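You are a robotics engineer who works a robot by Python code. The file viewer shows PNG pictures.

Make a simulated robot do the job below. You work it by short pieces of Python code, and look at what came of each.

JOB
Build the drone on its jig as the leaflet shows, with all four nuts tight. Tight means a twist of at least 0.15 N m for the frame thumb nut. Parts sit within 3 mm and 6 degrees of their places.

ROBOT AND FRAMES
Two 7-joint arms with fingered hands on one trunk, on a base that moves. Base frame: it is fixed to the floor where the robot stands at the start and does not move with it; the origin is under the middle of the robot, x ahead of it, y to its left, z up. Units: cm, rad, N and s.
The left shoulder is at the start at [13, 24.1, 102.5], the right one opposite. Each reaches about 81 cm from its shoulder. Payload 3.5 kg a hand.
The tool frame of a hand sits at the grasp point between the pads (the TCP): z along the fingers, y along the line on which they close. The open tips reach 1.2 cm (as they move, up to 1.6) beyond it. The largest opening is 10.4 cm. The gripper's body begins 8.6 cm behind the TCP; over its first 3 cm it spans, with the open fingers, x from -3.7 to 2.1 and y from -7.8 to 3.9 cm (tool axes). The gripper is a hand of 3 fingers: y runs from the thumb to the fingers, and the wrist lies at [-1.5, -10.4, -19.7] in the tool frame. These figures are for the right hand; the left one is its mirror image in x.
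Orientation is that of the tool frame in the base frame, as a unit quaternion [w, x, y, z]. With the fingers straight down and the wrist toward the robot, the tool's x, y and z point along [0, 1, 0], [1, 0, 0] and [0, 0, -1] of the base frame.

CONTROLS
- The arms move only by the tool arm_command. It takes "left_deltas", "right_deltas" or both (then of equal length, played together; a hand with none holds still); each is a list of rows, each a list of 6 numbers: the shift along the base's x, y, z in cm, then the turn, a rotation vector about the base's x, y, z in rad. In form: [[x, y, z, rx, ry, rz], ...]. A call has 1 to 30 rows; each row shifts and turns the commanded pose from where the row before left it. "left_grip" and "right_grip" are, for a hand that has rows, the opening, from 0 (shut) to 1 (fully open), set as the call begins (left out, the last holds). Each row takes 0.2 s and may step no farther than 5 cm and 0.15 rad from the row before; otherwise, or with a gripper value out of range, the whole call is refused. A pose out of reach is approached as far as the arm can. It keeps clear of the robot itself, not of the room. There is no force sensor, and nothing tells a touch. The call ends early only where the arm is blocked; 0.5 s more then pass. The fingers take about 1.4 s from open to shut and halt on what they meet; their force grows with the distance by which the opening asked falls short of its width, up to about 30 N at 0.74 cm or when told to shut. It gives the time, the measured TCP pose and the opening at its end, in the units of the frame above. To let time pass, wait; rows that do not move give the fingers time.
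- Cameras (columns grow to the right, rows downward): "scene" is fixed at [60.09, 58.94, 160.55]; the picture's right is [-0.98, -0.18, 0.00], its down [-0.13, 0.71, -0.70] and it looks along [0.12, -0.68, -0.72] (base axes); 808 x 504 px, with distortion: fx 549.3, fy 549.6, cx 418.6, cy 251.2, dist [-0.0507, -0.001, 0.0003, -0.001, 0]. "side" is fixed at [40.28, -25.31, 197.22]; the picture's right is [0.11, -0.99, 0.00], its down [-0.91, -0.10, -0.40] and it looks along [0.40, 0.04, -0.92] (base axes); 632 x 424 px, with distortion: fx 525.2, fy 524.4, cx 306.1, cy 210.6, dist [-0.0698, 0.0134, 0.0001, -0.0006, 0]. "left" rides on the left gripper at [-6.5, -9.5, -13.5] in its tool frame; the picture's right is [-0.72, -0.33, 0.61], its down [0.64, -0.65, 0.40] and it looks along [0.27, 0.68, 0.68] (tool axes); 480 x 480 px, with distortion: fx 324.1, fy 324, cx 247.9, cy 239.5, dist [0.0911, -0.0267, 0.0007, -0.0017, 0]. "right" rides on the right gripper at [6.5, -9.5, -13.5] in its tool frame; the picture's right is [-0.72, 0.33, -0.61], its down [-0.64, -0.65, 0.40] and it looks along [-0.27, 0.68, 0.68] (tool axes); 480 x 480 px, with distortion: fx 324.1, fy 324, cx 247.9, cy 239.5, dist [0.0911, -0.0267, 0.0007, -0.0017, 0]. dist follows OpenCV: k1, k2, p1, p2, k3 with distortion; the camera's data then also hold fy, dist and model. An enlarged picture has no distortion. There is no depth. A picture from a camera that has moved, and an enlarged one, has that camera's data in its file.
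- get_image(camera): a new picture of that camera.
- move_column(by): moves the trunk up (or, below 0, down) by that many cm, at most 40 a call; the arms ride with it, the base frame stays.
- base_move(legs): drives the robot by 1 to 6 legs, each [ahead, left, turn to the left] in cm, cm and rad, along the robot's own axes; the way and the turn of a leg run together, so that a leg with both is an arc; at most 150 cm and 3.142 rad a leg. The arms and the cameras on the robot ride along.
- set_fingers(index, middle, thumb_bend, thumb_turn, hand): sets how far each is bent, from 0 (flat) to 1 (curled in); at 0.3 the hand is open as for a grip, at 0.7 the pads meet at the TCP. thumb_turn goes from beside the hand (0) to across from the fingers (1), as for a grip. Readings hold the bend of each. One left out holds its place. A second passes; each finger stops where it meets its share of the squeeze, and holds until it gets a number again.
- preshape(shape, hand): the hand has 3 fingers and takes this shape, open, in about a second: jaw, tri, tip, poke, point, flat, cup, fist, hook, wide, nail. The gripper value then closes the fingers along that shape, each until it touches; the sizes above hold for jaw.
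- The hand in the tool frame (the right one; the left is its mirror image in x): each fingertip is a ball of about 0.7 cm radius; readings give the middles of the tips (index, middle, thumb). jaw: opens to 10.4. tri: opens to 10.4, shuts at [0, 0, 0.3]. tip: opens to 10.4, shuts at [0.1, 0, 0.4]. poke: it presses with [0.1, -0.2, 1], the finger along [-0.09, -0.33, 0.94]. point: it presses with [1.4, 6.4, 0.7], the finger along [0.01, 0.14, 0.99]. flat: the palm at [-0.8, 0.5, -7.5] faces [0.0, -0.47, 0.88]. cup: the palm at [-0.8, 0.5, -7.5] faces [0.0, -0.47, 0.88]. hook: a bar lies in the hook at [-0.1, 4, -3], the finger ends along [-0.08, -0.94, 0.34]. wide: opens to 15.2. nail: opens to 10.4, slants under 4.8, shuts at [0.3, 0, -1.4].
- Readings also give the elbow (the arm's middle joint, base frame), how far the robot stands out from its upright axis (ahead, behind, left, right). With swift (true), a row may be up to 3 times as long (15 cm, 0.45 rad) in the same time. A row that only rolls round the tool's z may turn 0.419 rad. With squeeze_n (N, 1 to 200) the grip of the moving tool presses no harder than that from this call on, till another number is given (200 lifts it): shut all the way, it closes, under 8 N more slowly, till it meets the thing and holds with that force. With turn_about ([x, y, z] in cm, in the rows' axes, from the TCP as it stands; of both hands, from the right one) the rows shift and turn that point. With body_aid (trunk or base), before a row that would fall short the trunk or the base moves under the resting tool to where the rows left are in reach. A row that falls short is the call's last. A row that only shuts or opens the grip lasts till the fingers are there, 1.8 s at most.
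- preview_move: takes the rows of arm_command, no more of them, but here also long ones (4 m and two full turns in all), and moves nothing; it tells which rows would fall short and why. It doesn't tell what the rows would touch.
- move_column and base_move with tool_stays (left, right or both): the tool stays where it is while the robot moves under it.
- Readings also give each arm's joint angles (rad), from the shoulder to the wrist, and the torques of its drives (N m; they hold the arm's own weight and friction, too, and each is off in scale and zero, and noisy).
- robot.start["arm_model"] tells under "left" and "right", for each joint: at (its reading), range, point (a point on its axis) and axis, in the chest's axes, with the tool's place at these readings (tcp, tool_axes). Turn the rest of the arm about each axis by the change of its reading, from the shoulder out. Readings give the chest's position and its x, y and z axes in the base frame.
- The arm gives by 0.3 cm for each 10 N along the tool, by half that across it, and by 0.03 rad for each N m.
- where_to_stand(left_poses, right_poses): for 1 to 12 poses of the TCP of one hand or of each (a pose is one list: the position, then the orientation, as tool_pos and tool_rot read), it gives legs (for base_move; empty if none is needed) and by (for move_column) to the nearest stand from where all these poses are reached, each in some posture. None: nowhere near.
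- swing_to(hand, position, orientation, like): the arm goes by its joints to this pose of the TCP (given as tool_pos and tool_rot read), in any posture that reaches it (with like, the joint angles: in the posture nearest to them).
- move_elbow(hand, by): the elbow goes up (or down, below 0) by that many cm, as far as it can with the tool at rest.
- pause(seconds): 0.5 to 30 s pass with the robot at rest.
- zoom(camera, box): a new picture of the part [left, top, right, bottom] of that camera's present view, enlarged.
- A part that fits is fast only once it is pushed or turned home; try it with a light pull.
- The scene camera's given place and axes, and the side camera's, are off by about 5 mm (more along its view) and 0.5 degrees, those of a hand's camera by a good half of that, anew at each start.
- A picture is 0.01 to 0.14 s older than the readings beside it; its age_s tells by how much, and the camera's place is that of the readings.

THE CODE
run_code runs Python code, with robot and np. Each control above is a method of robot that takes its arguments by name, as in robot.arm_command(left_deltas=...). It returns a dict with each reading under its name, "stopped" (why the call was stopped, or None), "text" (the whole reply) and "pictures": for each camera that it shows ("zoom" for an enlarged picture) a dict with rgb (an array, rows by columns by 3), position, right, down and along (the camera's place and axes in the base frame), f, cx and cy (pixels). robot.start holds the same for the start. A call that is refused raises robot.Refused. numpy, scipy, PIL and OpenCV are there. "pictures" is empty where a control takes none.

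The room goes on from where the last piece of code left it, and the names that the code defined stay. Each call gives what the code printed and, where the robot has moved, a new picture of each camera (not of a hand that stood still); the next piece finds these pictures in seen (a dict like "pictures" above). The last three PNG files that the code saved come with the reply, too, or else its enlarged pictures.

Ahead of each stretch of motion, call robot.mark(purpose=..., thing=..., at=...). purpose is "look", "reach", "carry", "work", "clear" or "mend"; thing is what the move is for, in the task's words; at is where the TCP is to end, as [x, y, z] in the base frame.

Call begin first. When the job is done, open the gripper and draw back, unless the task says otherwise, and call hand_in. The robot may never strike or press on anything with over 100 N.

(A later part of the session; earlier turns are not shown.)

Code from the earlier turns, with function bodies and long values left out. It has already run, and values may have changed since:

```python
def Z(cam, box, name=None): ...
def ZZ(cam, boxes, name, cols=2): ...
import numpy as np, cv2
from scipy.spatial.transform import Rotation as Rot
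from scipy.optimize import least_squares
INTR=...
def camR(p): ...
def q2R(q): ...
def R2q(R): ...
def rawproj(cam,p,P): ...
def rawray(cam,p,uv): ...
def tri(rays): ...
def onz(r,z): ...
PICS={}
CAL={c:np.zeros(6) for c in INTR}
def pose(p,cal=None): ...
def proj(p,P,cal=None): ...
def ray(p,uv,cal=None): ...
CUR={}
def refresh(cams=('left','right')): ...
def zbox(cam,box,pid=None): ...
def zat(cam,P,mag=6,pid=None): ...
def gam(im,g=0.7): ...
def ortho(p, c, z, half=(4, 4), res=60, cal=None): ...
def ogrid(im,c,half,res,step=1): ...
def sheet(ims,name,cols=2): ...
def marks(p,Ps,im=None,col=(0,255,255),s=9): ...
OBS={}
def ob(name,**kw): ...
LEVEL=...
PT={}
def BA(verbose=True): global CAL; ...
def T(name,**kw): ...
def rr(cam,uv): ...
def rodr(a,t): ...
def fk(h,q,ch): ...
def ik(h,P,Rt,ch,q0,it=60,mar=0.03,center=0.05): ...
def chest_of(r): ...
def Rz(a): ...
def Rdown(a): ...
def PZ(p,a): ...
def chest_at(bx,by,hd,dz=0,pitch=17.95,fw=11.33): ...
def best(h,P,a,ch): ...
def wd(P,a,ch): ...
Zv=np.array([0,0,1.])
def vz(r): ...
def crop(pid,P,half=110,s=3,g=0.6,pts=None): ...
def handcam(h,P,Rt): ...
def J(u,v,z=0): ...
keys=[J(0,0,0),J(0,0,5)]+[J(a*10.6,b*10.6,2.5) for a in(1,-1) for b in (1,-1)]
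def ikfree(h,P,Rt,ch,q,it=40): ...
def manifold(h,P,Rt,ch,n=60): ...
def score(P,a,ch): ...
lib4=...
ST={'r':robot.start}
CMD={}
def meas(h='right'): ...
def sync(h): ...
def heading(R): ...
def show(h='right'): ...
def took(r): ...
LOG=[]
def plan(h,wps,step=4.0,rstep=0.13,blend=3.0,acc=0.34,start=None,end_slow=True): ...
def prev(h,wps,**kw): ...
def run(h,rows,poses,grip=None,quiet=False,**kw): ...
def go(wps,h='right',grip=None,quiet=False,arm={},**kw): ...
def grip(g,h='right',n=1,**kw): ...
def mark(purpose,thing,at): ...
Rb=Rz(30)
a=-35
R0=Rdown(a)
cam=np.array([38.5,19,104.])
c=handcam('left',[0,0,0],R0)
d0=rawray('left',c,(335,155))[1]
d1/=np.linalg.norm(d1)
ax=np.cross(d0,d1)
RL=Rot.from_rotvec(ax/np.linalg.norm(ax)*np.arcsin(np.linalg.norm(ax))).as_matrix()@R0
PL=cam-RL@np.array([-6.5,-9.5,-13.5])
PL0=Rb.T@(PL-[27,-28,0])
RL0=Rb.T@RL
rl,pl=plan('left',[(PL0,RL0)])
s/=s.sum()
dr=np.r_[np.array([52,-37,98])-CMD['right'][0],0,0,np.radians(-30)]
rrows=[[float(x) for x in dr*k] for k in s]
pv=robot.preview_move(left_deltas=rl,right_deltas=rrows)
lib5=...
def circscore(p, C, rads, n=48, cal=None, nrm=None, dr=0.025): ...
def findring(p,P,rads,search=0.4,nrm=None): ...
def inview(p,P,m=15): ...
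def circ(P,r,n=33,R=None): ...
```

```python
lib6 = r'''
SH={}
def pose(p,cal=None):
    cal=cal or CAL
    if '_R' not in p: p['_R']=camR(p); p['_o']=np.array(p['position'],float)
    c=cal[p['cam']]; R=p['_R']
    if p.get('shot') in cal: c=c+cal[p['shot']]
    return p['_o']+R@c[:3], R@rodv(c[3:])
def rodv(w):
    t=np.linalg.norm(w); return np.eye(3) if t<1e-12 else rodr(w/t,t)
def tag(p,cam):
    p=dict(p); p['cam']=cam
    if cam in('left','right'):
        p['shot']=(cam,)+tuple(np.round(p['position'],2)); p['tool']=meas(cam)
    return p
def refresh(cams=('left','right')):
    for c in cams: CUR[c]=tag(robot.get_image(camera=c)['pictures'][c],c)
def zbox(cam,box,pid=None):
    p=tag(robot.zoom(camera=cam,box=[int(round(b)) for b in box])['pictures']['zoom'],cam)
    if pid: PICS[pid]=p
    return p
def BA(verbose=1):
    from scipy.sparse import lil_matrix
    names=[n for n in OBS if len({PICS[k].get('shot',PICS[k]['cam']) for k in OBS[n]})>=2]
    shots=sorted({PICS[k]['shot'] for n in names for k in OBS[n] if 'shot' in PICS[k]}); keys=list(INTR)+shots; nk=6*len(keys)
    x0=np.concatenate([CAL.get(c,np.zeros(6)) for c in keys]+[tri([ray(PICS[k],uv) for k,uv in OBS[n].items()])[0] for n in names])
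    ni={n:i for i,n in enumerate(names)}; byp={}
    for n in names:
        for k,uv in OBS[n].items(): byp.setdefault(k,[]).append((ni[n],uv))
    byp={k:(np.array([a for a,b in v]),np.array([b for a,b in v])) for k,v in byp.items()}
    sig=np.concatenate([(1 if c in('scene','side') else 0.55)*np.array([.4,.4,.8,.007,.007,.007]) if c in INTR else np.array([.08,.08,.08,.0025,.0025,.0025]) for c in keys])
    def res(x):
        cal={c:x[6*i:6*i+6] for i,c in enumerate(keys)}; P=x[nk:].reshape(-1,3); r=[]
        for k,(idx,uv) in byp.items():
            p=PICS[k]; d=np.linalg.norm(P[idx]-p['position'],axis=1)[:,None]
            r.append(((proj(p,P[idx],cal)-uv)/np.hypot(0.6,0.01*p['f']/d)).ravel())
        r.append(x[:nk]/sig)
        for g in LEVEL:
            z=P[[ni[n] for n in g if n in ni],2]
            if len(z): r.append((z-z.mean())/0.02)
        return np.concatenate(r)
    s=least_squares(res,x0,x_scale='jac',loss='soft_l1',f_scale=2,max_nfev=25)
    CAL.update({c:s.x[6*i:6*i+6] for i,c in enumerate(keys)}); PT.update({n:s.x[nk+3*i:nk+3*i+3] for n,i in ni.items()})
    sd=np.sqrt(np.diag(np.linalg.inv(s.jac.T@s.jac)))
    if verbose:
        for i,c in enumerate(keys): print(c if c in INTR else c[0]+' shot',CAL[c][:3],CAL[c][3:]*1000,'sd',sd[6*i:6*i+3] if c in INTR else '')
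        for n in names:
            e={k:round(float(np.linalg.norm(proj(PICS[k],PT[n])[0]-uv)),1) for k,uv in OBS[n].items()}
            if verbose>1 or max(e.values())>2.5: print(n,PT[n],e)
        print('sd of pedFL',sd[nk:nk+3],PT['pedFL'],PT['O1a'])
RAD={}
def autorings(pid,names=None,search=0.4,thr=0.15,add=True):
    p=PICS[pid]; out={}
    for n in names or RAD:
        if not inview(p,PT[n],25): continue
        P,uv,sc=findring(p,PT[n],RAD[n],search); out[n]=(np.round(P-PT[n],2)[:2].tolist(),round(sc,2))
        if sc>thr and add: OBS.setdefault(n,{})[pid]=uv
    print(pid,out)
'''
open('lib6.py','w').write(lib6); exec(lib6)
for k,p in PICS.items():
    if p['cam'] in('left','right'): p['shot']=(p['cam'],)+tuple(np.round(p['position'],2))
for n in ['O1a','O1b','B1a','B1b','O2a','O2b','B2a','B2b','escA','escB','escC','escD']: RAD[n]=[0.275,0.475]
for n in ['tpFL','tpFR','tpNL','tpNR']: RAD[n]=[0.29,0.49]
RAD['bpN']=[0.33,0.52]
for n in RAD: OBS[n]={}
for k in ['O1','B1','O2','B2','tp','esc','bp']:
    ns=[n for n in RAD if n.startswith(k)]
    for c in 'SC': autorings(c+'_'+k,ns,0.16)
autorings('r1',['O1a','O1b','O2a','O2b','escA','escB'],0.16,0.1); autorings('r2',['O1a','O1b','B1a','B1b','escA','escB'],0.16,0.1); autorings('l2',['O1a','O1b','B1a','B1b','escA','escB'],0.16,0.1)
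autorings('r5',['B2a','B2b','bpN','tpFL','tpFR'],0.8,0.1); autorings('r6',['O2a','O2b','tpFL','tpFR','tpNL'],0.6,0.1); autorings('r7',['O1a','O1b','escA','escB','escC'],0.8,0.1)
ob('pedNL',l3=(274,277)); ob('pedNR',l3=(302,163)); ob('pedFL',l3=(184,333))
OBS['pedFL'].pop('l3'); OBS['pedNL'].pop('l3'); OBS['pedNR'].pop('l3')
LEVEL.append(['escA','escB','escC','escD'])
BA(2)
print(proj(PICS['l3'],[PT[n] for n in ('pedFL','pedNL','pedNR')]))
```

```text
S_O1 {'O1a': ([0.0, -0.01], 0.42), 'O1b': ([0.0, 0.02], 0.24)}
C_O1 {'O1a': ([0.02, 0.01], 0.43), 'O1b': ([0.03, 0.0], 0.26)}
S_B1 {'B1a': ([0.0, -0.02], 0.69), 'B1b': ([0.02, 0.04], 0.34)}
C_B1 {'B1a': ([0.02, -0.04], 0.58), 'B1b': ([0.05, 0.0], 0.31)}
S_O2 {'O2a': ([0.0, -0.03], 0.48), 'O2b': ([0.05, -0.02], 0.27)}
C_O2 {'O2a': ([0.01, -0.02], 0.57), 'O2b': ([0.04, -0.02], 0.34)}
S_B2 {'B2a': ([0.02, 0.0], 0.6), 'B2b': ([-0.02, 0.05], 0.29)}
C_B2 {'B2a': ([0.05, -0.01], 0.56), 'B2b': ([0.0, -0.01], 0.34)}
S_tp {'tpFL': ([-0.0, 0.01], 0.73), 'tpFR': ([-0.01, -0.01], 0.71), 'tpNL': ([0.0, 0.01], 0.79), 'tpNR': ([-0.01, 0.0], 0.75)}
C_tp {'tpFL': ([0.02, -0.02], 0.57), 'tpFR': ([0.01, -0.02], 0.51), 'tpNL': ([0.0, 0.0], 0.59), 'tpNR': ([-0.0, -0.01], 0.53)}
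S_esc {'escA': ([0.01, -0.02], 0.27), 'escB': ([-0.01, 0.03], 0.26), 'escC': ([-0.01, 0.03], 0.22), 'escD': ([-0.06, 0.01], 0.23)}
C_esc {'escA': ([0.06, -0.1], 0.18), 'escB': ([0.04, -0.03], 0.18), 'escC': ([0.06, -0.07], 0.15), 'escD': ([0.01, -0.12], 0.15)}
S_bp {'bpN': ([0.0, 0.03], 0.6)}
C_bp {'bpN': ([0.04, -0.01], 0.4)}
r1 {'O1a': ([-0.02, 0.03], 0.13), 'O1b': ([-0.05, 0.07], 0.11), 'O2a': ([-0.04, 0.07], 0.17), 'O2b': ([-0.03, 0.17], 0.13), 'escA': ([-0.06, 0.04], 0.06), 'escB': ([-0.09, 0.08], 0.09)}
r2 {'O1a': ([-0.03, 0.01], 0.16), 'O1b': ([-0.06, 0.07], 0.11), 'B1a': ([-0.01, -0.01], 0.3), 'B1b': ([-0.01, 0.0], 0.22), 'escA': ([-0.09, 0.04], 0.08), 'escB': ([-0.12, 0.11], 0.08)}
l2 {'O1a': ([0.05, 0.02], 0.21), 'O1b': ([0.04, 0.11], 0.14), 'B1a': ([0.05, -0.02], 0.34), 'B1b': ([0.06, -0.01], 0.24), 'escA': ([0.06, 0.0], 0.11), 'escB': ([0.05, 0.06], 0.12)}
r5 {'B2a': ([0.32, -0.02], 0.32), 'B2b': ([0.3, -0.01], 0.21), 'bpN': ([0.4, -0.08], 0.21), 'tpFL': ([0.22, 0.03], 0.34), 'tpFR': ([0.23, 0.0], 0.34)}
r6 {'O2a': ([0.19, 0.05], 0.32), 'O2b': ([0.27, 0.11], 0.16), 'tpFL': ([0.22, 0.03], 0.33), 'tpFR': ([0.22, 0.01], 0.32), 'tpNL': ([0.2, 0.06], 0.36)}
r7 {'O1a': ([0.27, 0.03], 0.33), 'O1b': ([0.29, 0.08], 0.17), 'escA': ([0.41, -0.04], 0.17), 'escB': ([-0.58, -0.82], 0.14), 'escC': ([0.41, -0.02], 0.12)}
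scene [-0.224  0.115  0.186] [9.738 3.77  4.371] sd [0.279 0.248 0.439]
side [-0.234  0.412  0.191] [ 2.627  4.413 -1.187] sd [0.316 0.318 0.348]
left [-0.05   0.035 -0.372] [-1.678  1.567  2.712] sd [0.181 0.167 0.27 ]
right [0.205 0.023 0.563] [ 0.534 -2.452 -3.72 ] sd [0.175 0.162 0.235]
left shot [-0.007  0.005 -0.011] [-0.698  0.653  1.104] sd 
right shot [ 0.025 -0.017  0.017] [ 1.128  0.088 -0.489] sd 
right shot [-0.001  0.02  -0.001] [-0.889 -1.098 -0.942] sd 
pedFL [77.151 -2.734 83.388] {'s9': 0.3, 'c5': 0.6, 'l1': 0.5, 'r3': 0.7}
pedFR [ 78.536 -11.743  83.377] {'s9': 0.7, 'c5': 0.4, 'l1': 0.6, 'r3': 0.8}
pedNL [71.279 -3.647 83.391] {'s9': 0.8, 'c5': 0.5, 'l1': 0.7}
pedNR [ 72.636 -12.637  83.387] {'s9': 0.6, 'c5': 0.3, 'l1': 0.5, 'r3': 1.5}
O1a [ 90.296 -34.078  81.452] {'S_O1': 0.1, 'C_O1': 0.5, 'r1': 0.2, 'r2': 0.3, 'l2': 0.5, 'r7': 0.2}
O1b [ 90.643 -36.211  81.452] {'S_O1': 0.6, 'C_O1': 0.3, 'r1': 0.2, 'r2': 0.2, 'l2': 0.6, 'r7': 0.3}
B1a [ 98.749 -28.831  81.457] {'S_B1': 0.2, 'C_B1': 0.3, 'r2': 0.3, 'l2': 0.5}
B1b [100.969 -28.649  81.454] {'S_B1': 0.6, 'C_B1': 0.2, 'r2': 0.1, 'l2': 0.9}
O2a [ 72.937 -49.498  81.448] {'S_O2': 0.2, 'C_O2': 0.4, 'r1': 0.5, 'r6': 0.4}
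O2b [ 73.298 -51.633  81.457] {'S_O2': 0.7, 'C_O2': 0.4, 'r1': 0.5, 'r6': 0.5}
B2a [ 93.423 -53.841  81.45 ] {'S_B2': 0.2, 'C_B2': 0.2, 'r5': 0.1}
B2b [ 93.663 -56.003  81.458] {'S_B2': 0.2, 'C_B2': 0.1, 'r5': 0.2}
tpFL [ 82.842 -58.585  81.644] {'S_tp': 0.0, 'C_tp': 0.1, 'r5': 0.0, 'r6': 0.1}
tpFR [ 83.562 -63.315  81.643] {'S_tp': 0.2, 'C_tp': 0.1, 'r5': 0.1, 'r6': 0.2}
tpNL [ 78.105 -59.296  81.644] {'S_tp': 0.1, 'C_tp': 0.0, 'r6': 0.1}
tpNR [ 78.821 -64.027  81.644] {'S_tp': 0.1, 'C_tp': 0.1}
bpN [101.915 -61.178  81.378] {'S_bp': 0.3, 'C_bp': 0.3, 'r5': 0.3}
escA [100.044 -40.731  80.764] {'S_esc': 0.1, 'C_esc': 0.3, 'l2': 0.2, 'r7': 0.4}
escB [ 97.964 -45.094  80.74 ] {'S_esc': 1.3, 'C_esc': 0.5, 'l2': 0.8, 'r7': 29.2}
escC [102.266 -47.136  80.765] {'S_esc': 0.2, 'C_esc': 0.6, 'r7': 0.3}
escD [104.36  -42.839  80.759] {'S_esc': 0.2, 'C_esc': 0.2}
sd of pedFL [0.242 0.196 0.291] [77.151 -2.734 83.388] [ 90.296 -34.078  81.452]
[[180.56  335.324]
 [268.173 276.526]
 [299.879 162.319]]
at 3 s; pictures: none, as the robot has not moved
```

```python
OBS['escB'].pop('r7')
mark('reach','base plate',[90.5,-34,98])
r=took(robot.base_move(legs=[[19.2,-34.5,0.527]])); print(r['text'])
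sync('left');sync('right')
```

```text
time_s: 5.4
left_tool_pos: [53.18, 18.4, 95.16]
left_tool_rot: [0.166, 0.851, 0.488, 0.1]
left_width: 10.37
left_shape: jaw
left_bend: [0.3, 0.3, 0.3, 0.97]
left_fingertips: [[-0.63, 5.79, 0.35], [1.09, 6.02, 0.39], [0.03, -5.87, 0.17]]
left_joint angles: [1.684, 1.609, -1.115, 2.178, 2.269, -0.873, -0.639]
left_joint torques: [6.74, 0.98, 5.06, 0.0, 0.44, 0.42, 0.08]
left_elbow: [12.09, 26.65, 103.36]
right_tool_pos: [90.82, -32.41, 97.91]
right_tool_rot: [0.001, 0.701, 0.713, -0.002]
right_width: 10.35
right_shape: jaw
right_bend: [0.3, 0.3, 0.3, 0.97]
right_fingertips: [[0.53, 5.73, 0.38], [-1.05, 5.97, 0.44], [0.09, -5.97, 0.2]]
right_joint angles: [1.963, 1.222, -1.101, 2.094, 1.211, -1.874, 1.216]
right_joint torques: [8.33, 0.19, 5.08, -0.73, -0.45, 0.26, 0.02]
right_elbow: [75.92, -58.46, 104.83]
trunk travel left (down, up): [-12.5, 62.9]
robot x, y, heading: [27.43, -27.36, 0.54]
stands out: [58.4, 24.0, 60.7, 58.6]
chest position: [37.02, -21.73, 102.95]
chest axes: [[0.815, 0.4904, -0.3087], [-0.5156, 0.8569, 0.0001], [0.2646, 0.159, 0.9512]]
at 5 s; pictures: scene, right, left, side
```

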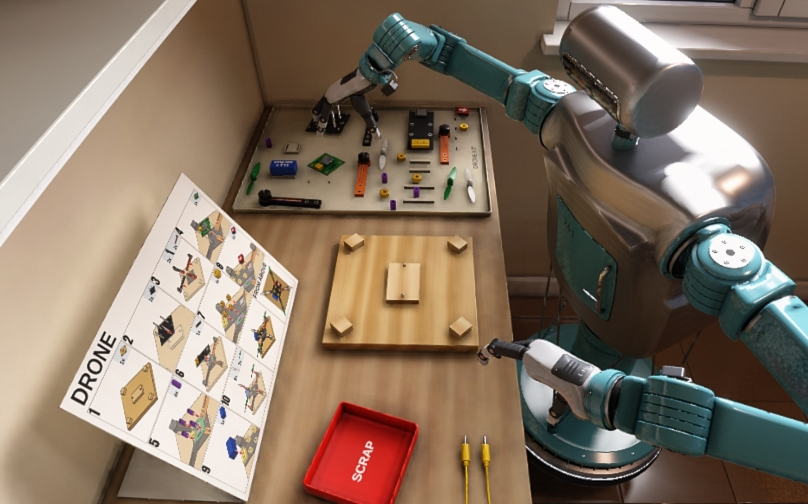

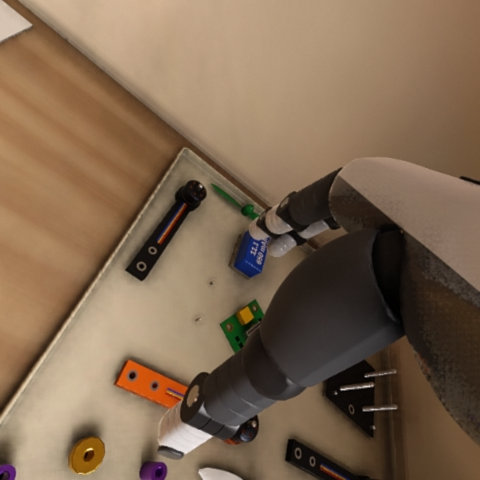

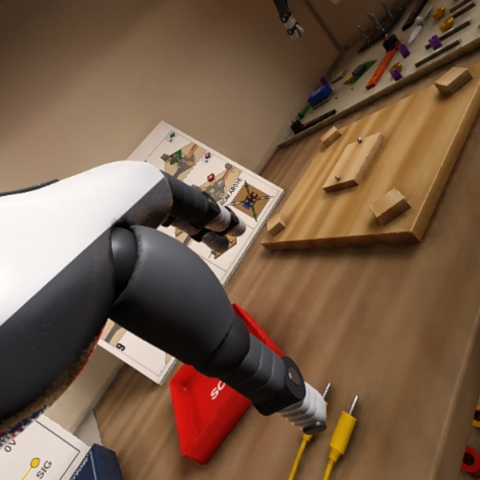

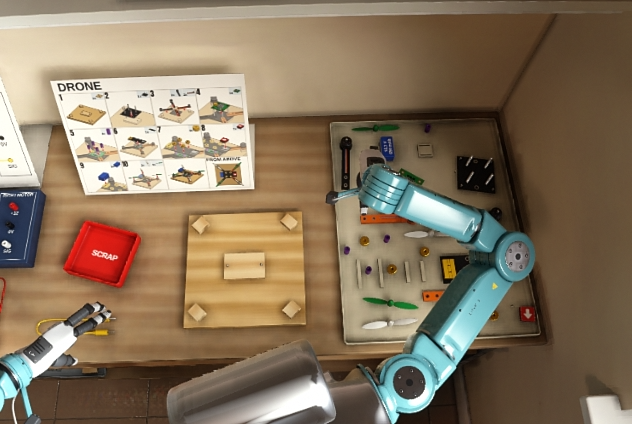

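```python
refresh()
zat('right',PT['B1a'],5,'r8'); zat('right',PT['O1b'],4,'r9'); zat('right',PT['B2b'],5,'r10'); zat('right',(105,-61,83),4,'r11'); zat('right',PT['escD'],5,'r12'); zat('left',J(0,0,0),6,'l4')
autorings('r8',['B1a','B1b'],0.6,0.1); autorings('r9',['O1a','O1b'],0.6,0.1); autorings('r10',['B2a','B2b'],0.6,0.1); autorings('r12',['escA','escD'],0.6,0.1); autorings('r11',['bpN'],0.6,0.1)
sheet([marks(PICS[k],[PT[n] for n in OBS],gam(PICS[k]['rgb'])) for k in ['r8','r9','r10','r11','r12','l4']],'a.png',3)
sheet([crop('l4',J(0,0,0),240,3,0.8)],'b.png')
```

```text
r8 {'B1a': ([0.15, -0.04], 1.04), 'B1b': ([0.15, -0.02], 0.41)}
r9 {'O1a': ([0.18, -0.03], 0.66), 'O1b': ([0.21, -0.06], 0.27)}
r10 {'B2a': ([0.14, 0.02], 1.06), 'B2b': ([0.19, 0.04], 0.43)}
r12 {'escA': ([0.16, -0.03], 0.29), 'escD': ([0.15, -0.03], 0.25)}
r11 {'bpN': ([0.1, 0.04], 0.66)}
at 5 s; pictures: a.png, b.png
```

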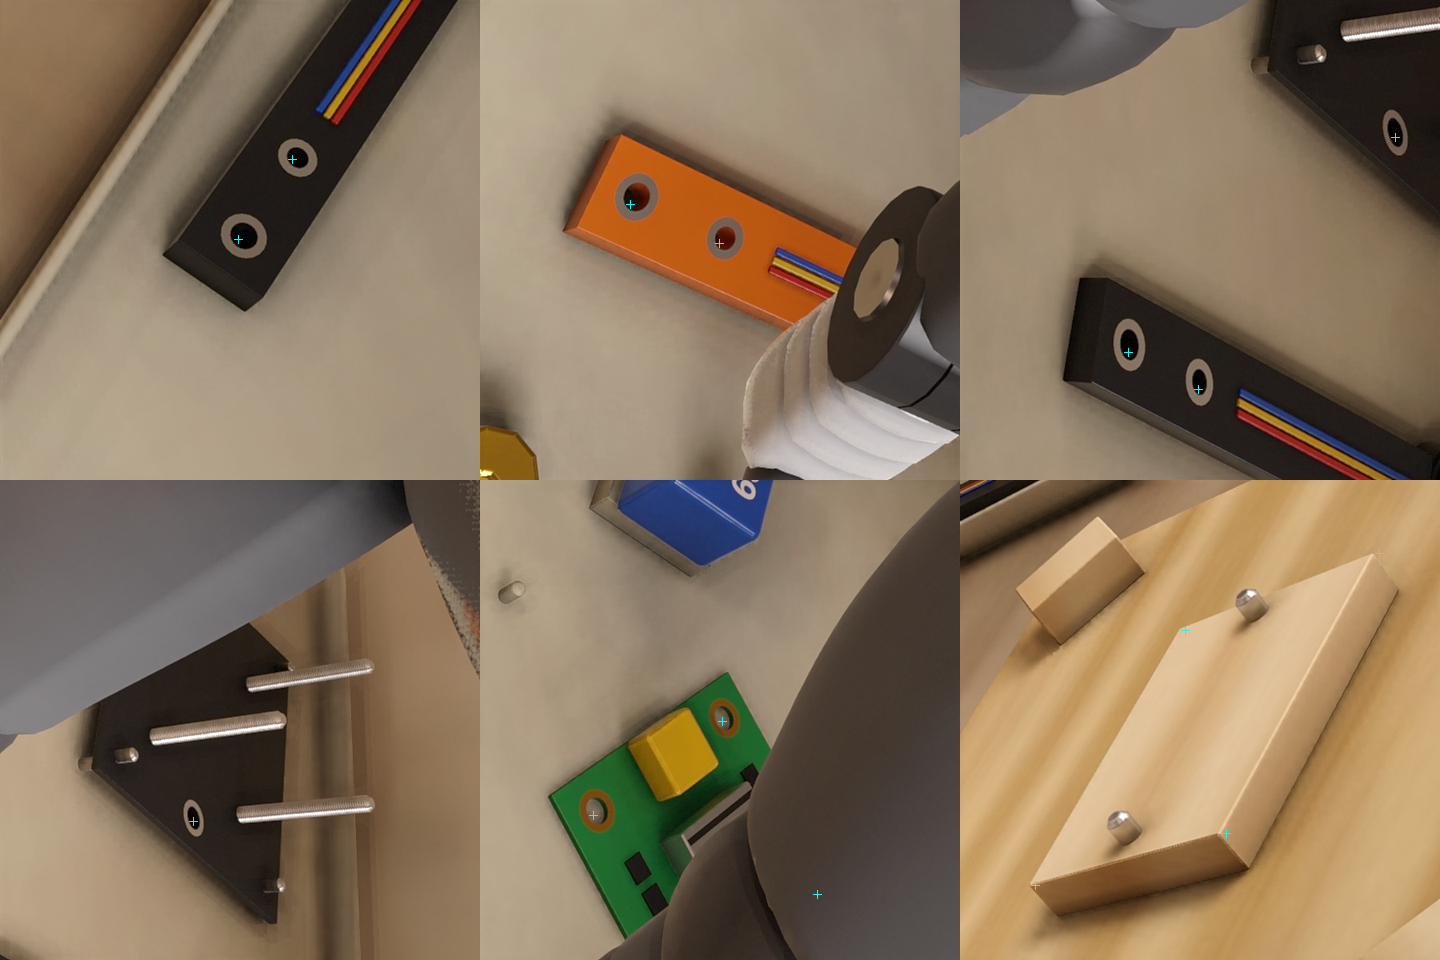

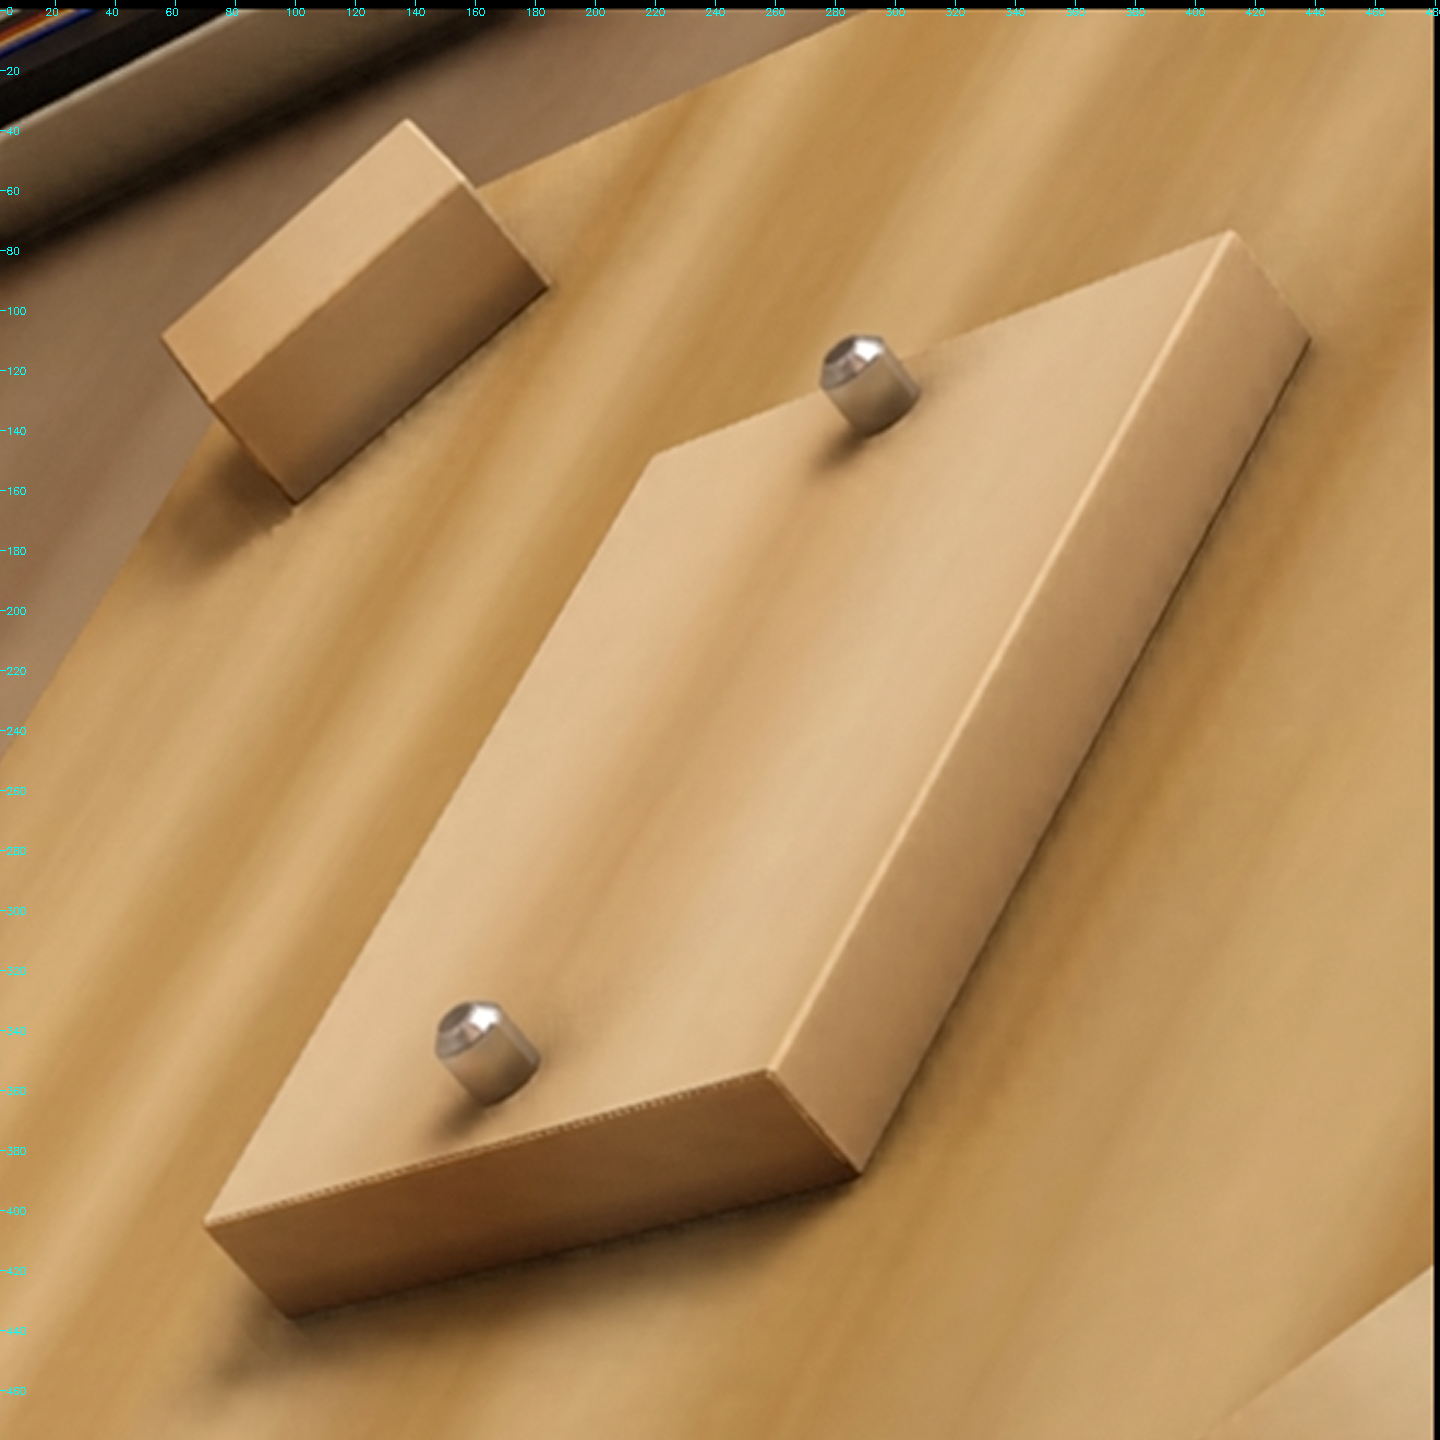

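```python
for n in ['O1b','B1b','O2b','B2b']:
    RAD[n]=[0.225,0.42]
    for k in list(OBS[n]): OBS[n][k]=findring(PICS[k],onz(ray(PICS[k],OBS[n][k]),PT[n][2]),RAD[n],0.12)[1]
ob('pedFL',l4=(70,404)); ob('pedNL',l4=(258,353)); ob('pedNR',l4=(412,73)); ob('pedFR',l4=(219,148))
BA(1)
lib7 = r'''
def seg(a,b,n=8): return ('s',np.array(a,float),np.array(b,float),n)
def cir(c,r,n=16): return ('c',np.array(c,float),r,n)
def cyl(a,b,r,n=6): return ('y',np.array(a,float),np.array(b,float),r,n)
def poly(P,n=8): return [seg(P[i],P[(i+1)%len(P)],n) for i in range(len(P))]
def rect(hx,hy,z,c=(0,0),n=8): return poly([(c[0]+hx,c[1]+hy,z),(c[0]-hx,c[1]+hy,z),(c[0]-hx,c[1]-hy,z),(c[0]+hx,c[1]-hy,z)],n)
def samples(M,o):
    P=[];Tn=[]
    for m in M:
        if m[0]=='s':
            t=(np.arange(m[3])+.5)/m[3]; P.append(m[1]+np.outer(t,m[2]-m[1])); Tn.append(np.tile(m[2]-m[1],(m[3],1)))
        elif m[0]=='c':
            th=np.arange(m[3])*2*np.pi/m[3]; P.append(m[1]+m[2]*np.c_[np.cos(th),np.sin(th),0*th]); Tn.append(np.c_[-np.sin(th),np.cos(th),0*th])
        else:
            t=(np.arange(m[4])+.5)/m[4]; d=m[2]-m[1]; s=np.cross(d,o-m[1]); s*=m[3]/np.linalg.norm(s)
            for sg in(1,-1): P.append(m[1]+np.outer(t,d)+sg*s); Tn.append(np.tile(d,(m[4],1)))
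    Tn=np.vstack(Tn); return np.vstack(P),Tn/np.linalg.norm(Tn,axis=1)[:,None]
def wires(M,X,p):
    c,R=X; o=R.T@(pose(p)[0]-c); L=[]
    for m in (M(p) if callable(M) else M):
        if m[0]=='s': L.append(np.array([m[1],m[2]]))
        elif m[0]=='c': L.append(circ(m[1],m[2]))
        else:
            s=np.cross(m[2]-m[1],o-m[1]); s*=m[3]/np.linalg.norm(s); L+=[np.array([m[1]+s,m[2]+s]),np.array([m[1]-s,m[2]-s])]
    return [l@R.T+c for l in L]
def fitpose(M,X,pics,dof=(1,1,1,1,1,1),rng=(0.25,0.15,0.08,0.05,0.05),prior=(1,1,1,.2,.2,.2),thr=0.02,verbose=True):
    pics=[PICS[p] if isinstance(p,str) else p for p in pics]; c,R=np.array(X[0],float),X[1]; c0,R0=c.copy(),R.copy(); idx=np.nonzero(dof)[0]; prior=np.array(prior,float)
    for rg in rng:
        A=[];b=[];who=[]
        for j,p in enumerate(pics):
            if '_f' not in p: p['_f']=cv2.GaussianBlur((p['rgb']/255.)**0.6,(0,0),0.7).astype(np.float32)
            o=pose(p)[0]; Pl,Tl=samples(M(p) if callable(M) else M,R.T@(o-c)); P=Pl@R.T+c; uv=proj(p,P); t=proj(p,P+1e-3*Tl@R.T)-uv; t/=np.linalg.norm(t,axis=1)[:,None]; n=np.c_[-t[:,1],t[:,0]]
            sc=p['f']/np.linalg.norm(c-o); k=max(rg*sc,2.0); s=np.arange(-k-1,k+1.01,0.25); H,W=p['rgb'].shape[:2]
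            v=0
            for w in(-1,0,1):
                g=(uv[:,None,:]+s[None,:,None]*n[:,None,:]+w*t[:,None,:]).astype(np.float32); v=v+cv2.remap(p['_f'],g[...,0],g[...,1],cv2.INTER_LINEAR,borderMode=cv2.BORDER_REPLICATE)/3
            gr=np.linalg.norm(v[:,8:]-v[:,:-8],axis=2); ss=s[4:-4]; gw=gr*np.exp(-0.5*(ss/k)**2*1.0); im=gw.argmax(1); d=ss[im]; st=gr[np.arange(len(im)),im]
            ok=(st>thr*2)&(im>0)&(im<len(ss)-1)&(uv[:,0]>3)&(uv[:,0]<W-3)&(uv[:,1]>3)&(uv[:,1]<H-3)
            Jc=[]
            for i in range(6):
                e=np.zeros(3); e[i%3]=1e-4; Q=P+(e if i<3 else np.cross(e,P-c)); Jc.append(((proj(p,Q)-uv)*n).sum(1)/1e-4)
            sig=np.hypot(0.7,0.012*sc); A.append(np.array(Jc).T[ok]/sig); b.append(d[ok]/sig); who+=[j]*ok.sum()
        A=np.vstack(A)[:,idx];b=np.concatenate(b); x=np.zeros(len(idx)); cur=np.r_[c-c0,Rot.from_matrix(R@R0.T).as_rotvec()][idx]; Pm=np.diag(1/prior[idx]**2)
        for it in range(15):
            r=b-A@x; w=1/(1+(r/max(1.0,8*0.7**it))**2); H_=A.T@(A*w[:,None])+Pm; x=np.linalg.solve(H_,A.T@(w*b)-Pm@cur)
        d=np.zeros(6); d[idx]=x; c=c+d[:3]; R=rodv(d[3:])@R
    if verbose:
        who=np.array(who); print('fit',c,'yaw %.2f'%np.degrees(np.arctan2(R[1,0],R[0,0])),'z',R[:,2],'inl',[(int((abs(r[who==j])<1.5).sum()),int((who==j).sum())) for j in range(len(pics))],'sd',np.sqrt(np.diag(np.linalg.inv(H_)))*2)
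    return c,R
def overlay(M,X,pics,name='a.png',cm=6,size=520,g=0.6,cols=3,at=None,extra=[]):
    ims=[]
    for p in pics:
        p=PICS[p] if isinstance(p,str) else p; C=X[0] if at is None else at; half=int(cm*p['f']/np.linalg.norm(C-pose(p)[0]))
        L=wires(M,X,p)
        for m,x in extra: L+=wires(m,x,p)
        ims.append(crop(p,C,half,size/2/half,g,L))
    if name: sheet(ims,name,cols)
    return ims
Q4=[(1,1),(-1,1),(-1,-1),(1,-1)]
'''
open('lib7.py','w').write(lib7); exec(lib7)
bb=2.39
def mBP(hb=4.7,e=4.8,hole=3.8):
    M=rect(e,e,0,n=14)+[cir((s*hole,0,0),r) for s in(1,-1) for r in (0.33,0.52)]
    for a,b in Q4: M+=[cyl((a*bb,b*bb,0.2),(a*bb,b*bb,hb-.2),0.25,8),cir((a*bb,b*bb,hb),0.15,8),cyl((a*3.95,b*3.95,0.1),(a*3.95,b*3.95,0.55),0.2,2)]
    return M
X=(np.array([105.8,-61.2,81.2]),rodv(np.array([0.035,0.045,0])))
Xbp=fitpose(mBP(),X,['S_bp','C_bp','r11','r5'])
overlay(mBP(),Xbp,['S_bp','C_bp','r11','r5'],cm=7,size=760,cols=2)
```

```text
scene [-0.403  0.15  -0.14 ] [9.715 4.484 4.756] sd [0.208 0.198 0.307]
side [-0.12   0.272 -0.108] [ 2.369  3.787 -0.587] sd [0.292 0.28  0.277]
left [-0.04   0.027 -0.495] [-2.52   1.042  3.825] sd [0.165 0.143 0.228]
right [ 0.194 -0.021  0.508] [-0.533 -1.737 -3.562] sd [0.144 0.147 0.196]
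left shot [-0.027  0.008  0.017] [ 0.527 -0.232  0.829] sd 
left shot [ 0.022 -0.004 -0.032] [-1.612  0.673  0.632] sd 
right shot [ 0.024 -0.009  0.015] [0.983 0.287 0.023] sd 
right shot [-0.013 -0.005  0.034] [-1.191 -0.629 -0.422] sd 
right shot [ 0.014  0.012 -0.035] [-0.03  -0.378 -0.984] sd 
sd of pedFL [0.16  0.141 0.198] [77.274 -2.7   83.314] [ 90.446 -34.144  81.374]
fit [105.872 -61.331  81.15 ] yaw 0.02 z [ 0.043 -0.039  0.998] inl [(202, 209), (198, 207), (132, 138), (170, 187)] sd [0.007 0.007 0.008 0.001 0.001 0.001]
at 5 s; pictures: a.png
```

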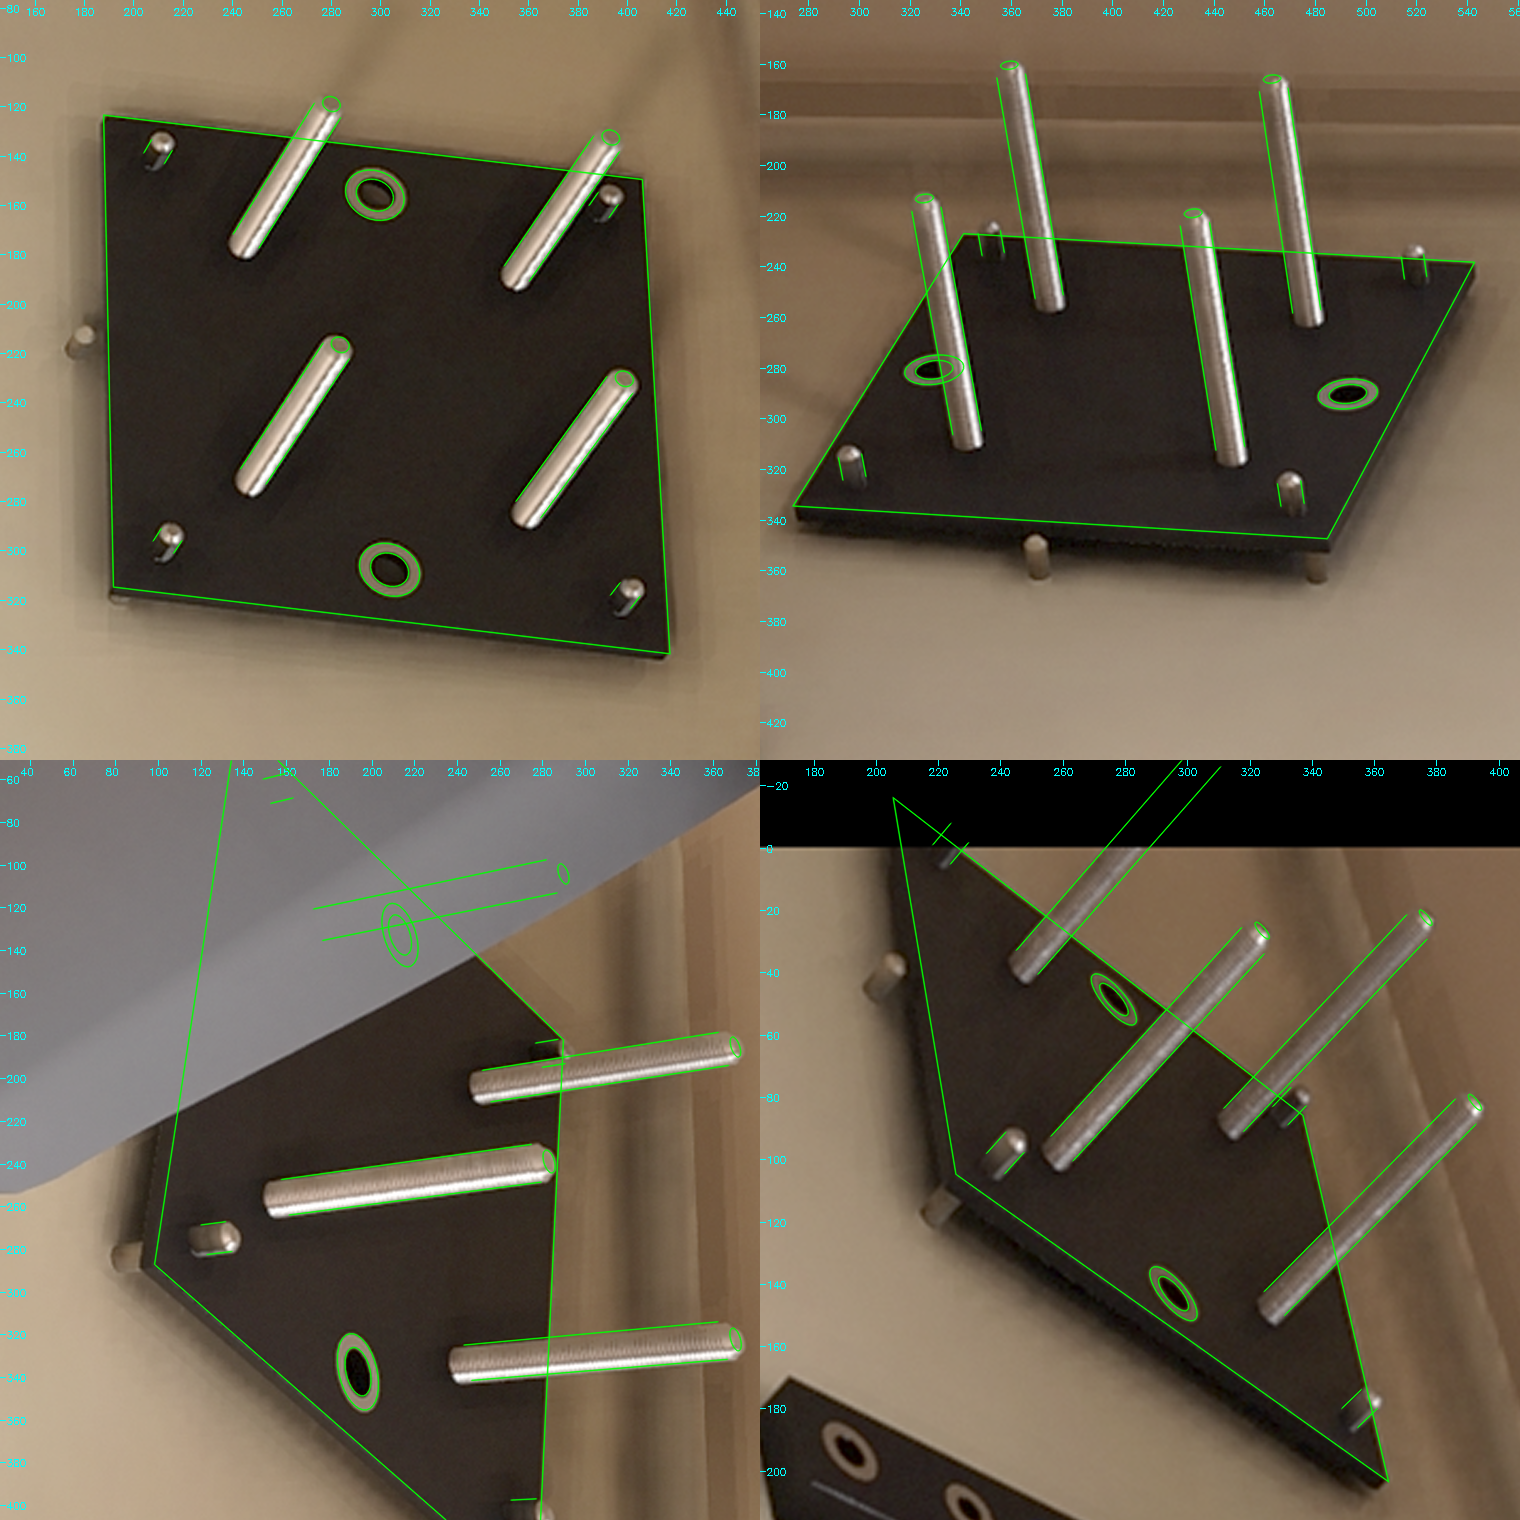

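```python
def tiltR(n):
    ax=np.cross(Zv,n); s=np.linalg.norm(ax); return np.eye(3) if s<1e-9 else rodv(ax/s*np.arcsin(s))
Rg=tiltR(Xbp[1][:,2])@Rdown(-42.5)
Pg=Xbp[0]+Xbp[1][:,2]*3.2-Rg@np.array([-0.1,0.17,0.7])
print(Pg)
W=[(Pg+Xbp[1][:,2]*9,Rg),(Pg+Xbp[1][:,2]*3.5,Rg)]
r=prev('right',W)
if 'short' not in r['text']:
    mark('reach','base plate',Pg); go(W,grip=0.92); print(ST['r']['right_fingertips'])
```

```text
[105.982 -61.295  85.053]
12 rows: every row is in reach
t 8.2 right [106.12 -61.45  88.45] a -42.2 z [-0.042  0.036 -0.998] w 9.54 | meas-cmd [-0.013 -0.019 -0.097] [-2.759 -0.972  5.223] | elbow [71.87, -63.51, 102.84] q [1.73, 1.443, -1.175, 1.276, 0.962, -1.513, 1.051] 
[[0.6, 5.37, 0.38], [-1.06, 5.44, 0.51], [0.0, -5.53, 0.33]]
at 8 s; pictures: scene, right, side
```

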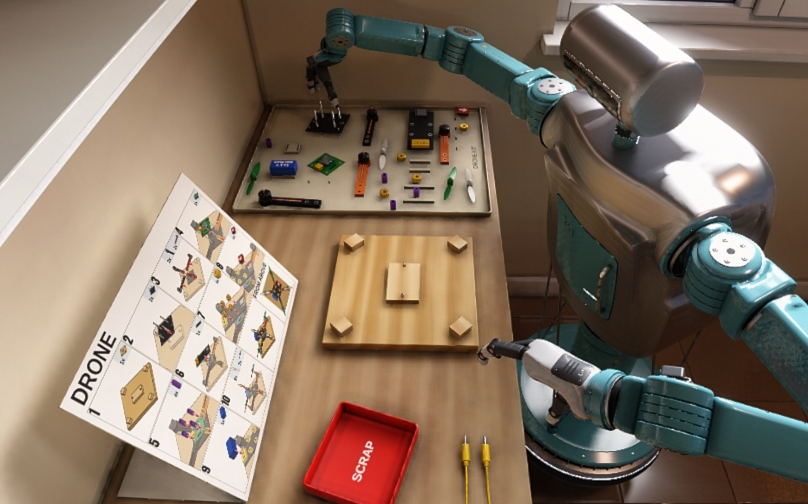

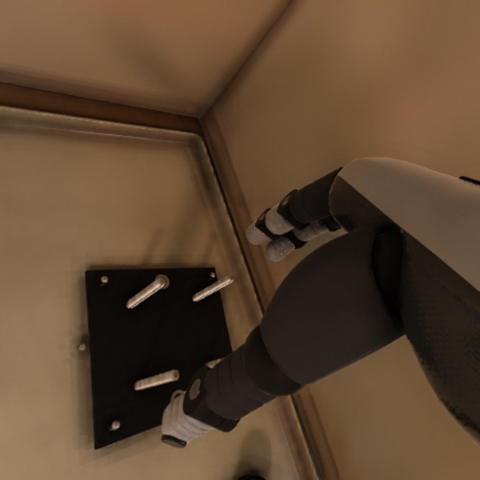

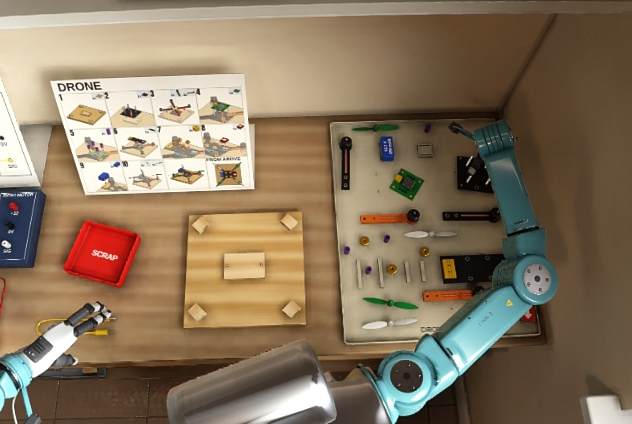

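```python
def tipsW(h='right'):
    p,R=meas(h); return np.array(ST['r'][h+'_fingertips'])@R.T+p
def sph(c,r,p):
    d=c-pose(p)[0]; return circ(c,r,R=tiltR(-d/np.linalg.norm(d)))
def intool(X,h='right'):
    p,R=meas(h); c=R.T@(X[0]-p); Rr=R.T@X[1]; return c,Rr
refresh()
p1=zat('right',Xbp[0]+[0,0,2],2,'r13'); p2=zat('scene',Pg+[0,0,1],6); p3=zat('side',Pg,6)
X1=fitpose(mBP(),Xbp,[p1],rng=(0.4,0.25,0.15,0.08,0.05,0.05)); print(X1[0]-Xbp[0])
t=tipsW(); p4=zat('right',t[0],4); p5=zat('right',t[2],4)
ims=overlay(mBP(),X1,[p1],None,cm=7)
ims+=[crop(p,c,h,260/h,0.6,[sph(x,0.7,p) for x in t]) for p,c,h in ((p4,t[0],200),(p5,t[2],200),(p2,Pg+[0,0,2],130),(p3,Pg,130))]
sheet(ims,'a.png',3)
```

```text
fit [105.913 -61.283  81.008] yaw -0.09 z [ 0.042 -0.043  0.998] inl [(171, 181)] sd [0.007 0.014 0.029 0.003 0.002 0.002]
[ 0.04   0.048 -0.142]
at 8 s; pictures: a.png
```

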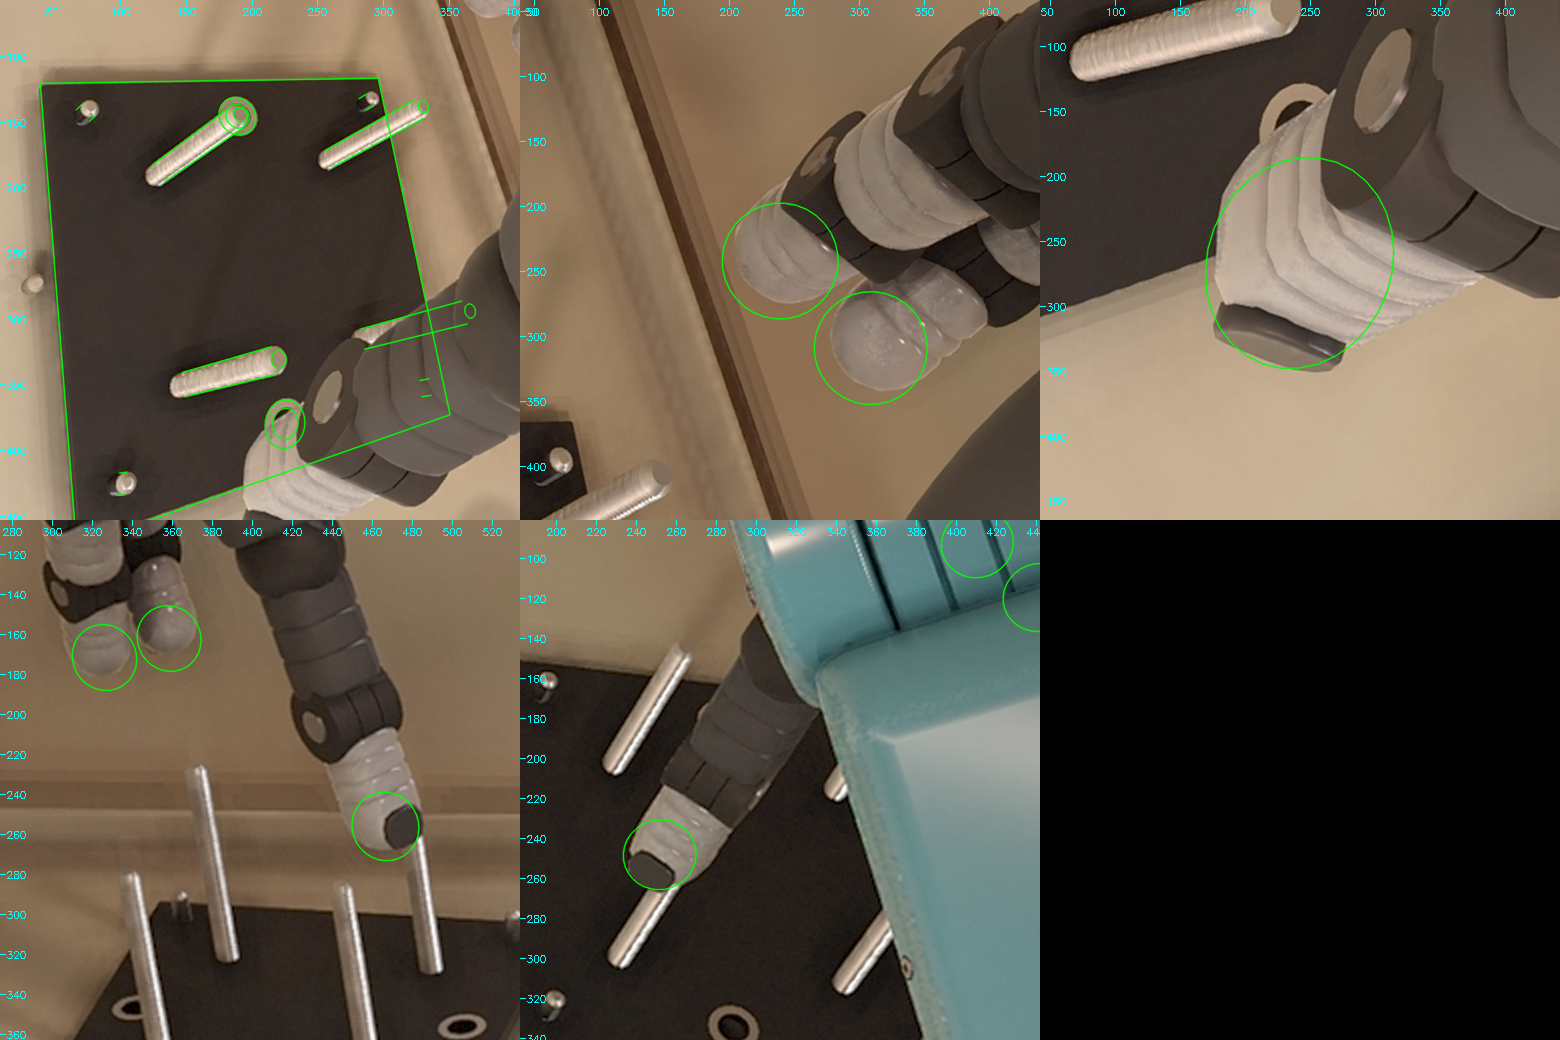

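```python
pm,Rm=meas()
Pg2=X1[0]+X1[1][:,2]*2.3-Rg@np.array([-0.1,0.17,0.6])
tgt=Pg2-0.5*(pm-CMD['right'][0]); print(tgt)
go([(tgt,Rg)],step=2)
grip(0.55,squeeze_n=8)
refresh(); p1=zat('right',Xbp[0]+[0,0,2],1.8); p2=zat('scene',Xbp[0]+[0,0,2],6)
X2=fitpose(mBP(),X1,[p1],rng=(0.4,0.25,0.15,0.08,0.05,0.05)); print(X2[0]-X1[0])
t=tipsW(); p4=zat('right',t[0],4)
sheet([gam(p1['rgb']),gam(p4['rgb']),crop(p2,Xbp[0]+[0,0,2],130,2)],'a.png',3)
```

```text
[105.983 -61.207  83.961]
t 9.7 right [105.97 -61.21  84.01] a -42.2 z [-0.042  0.04  -0.998] w 9.54 | meas-cmd [-0.013 -0.003  0.049] [ 1.706 -1.192  5.123] | elbow [71.58, -63.86, 101.99] q [1.621, 1.466, -1.216, 1.314, 0.988, -1.4, 1.141] 
t 11.2 right [105.97 -61.19  84.  ] a -42.2 z [-0.042  0.04  -0.998] w 4.56 | meas-cmd [-0.013  0.017  0.039] [ 1.706 -1.192  5.123] | elbow [71.58, -63.86, 101.99] q [1.621, 1.466, -1.216, 1.314, 0.988, -1.4, 1.143] 
  tips [[0.64, 2.91, 0.34], [-1.1, 3.3, 0.4], [-0.01, -2.78, 0.37]] [0.53, 0.51, 0.54, 1.0]
fit [106.114 -61.354  81.158] yaw -1.06 z [ 0.055 -0.105  0.993] inl [(52, 59)] sd [0.015 0.03  0.042 0.005 0.004 0.004]
[ 0.201 -0.07   0.15 ]
at 11 s; pictures: scene, right, side, a.png
```

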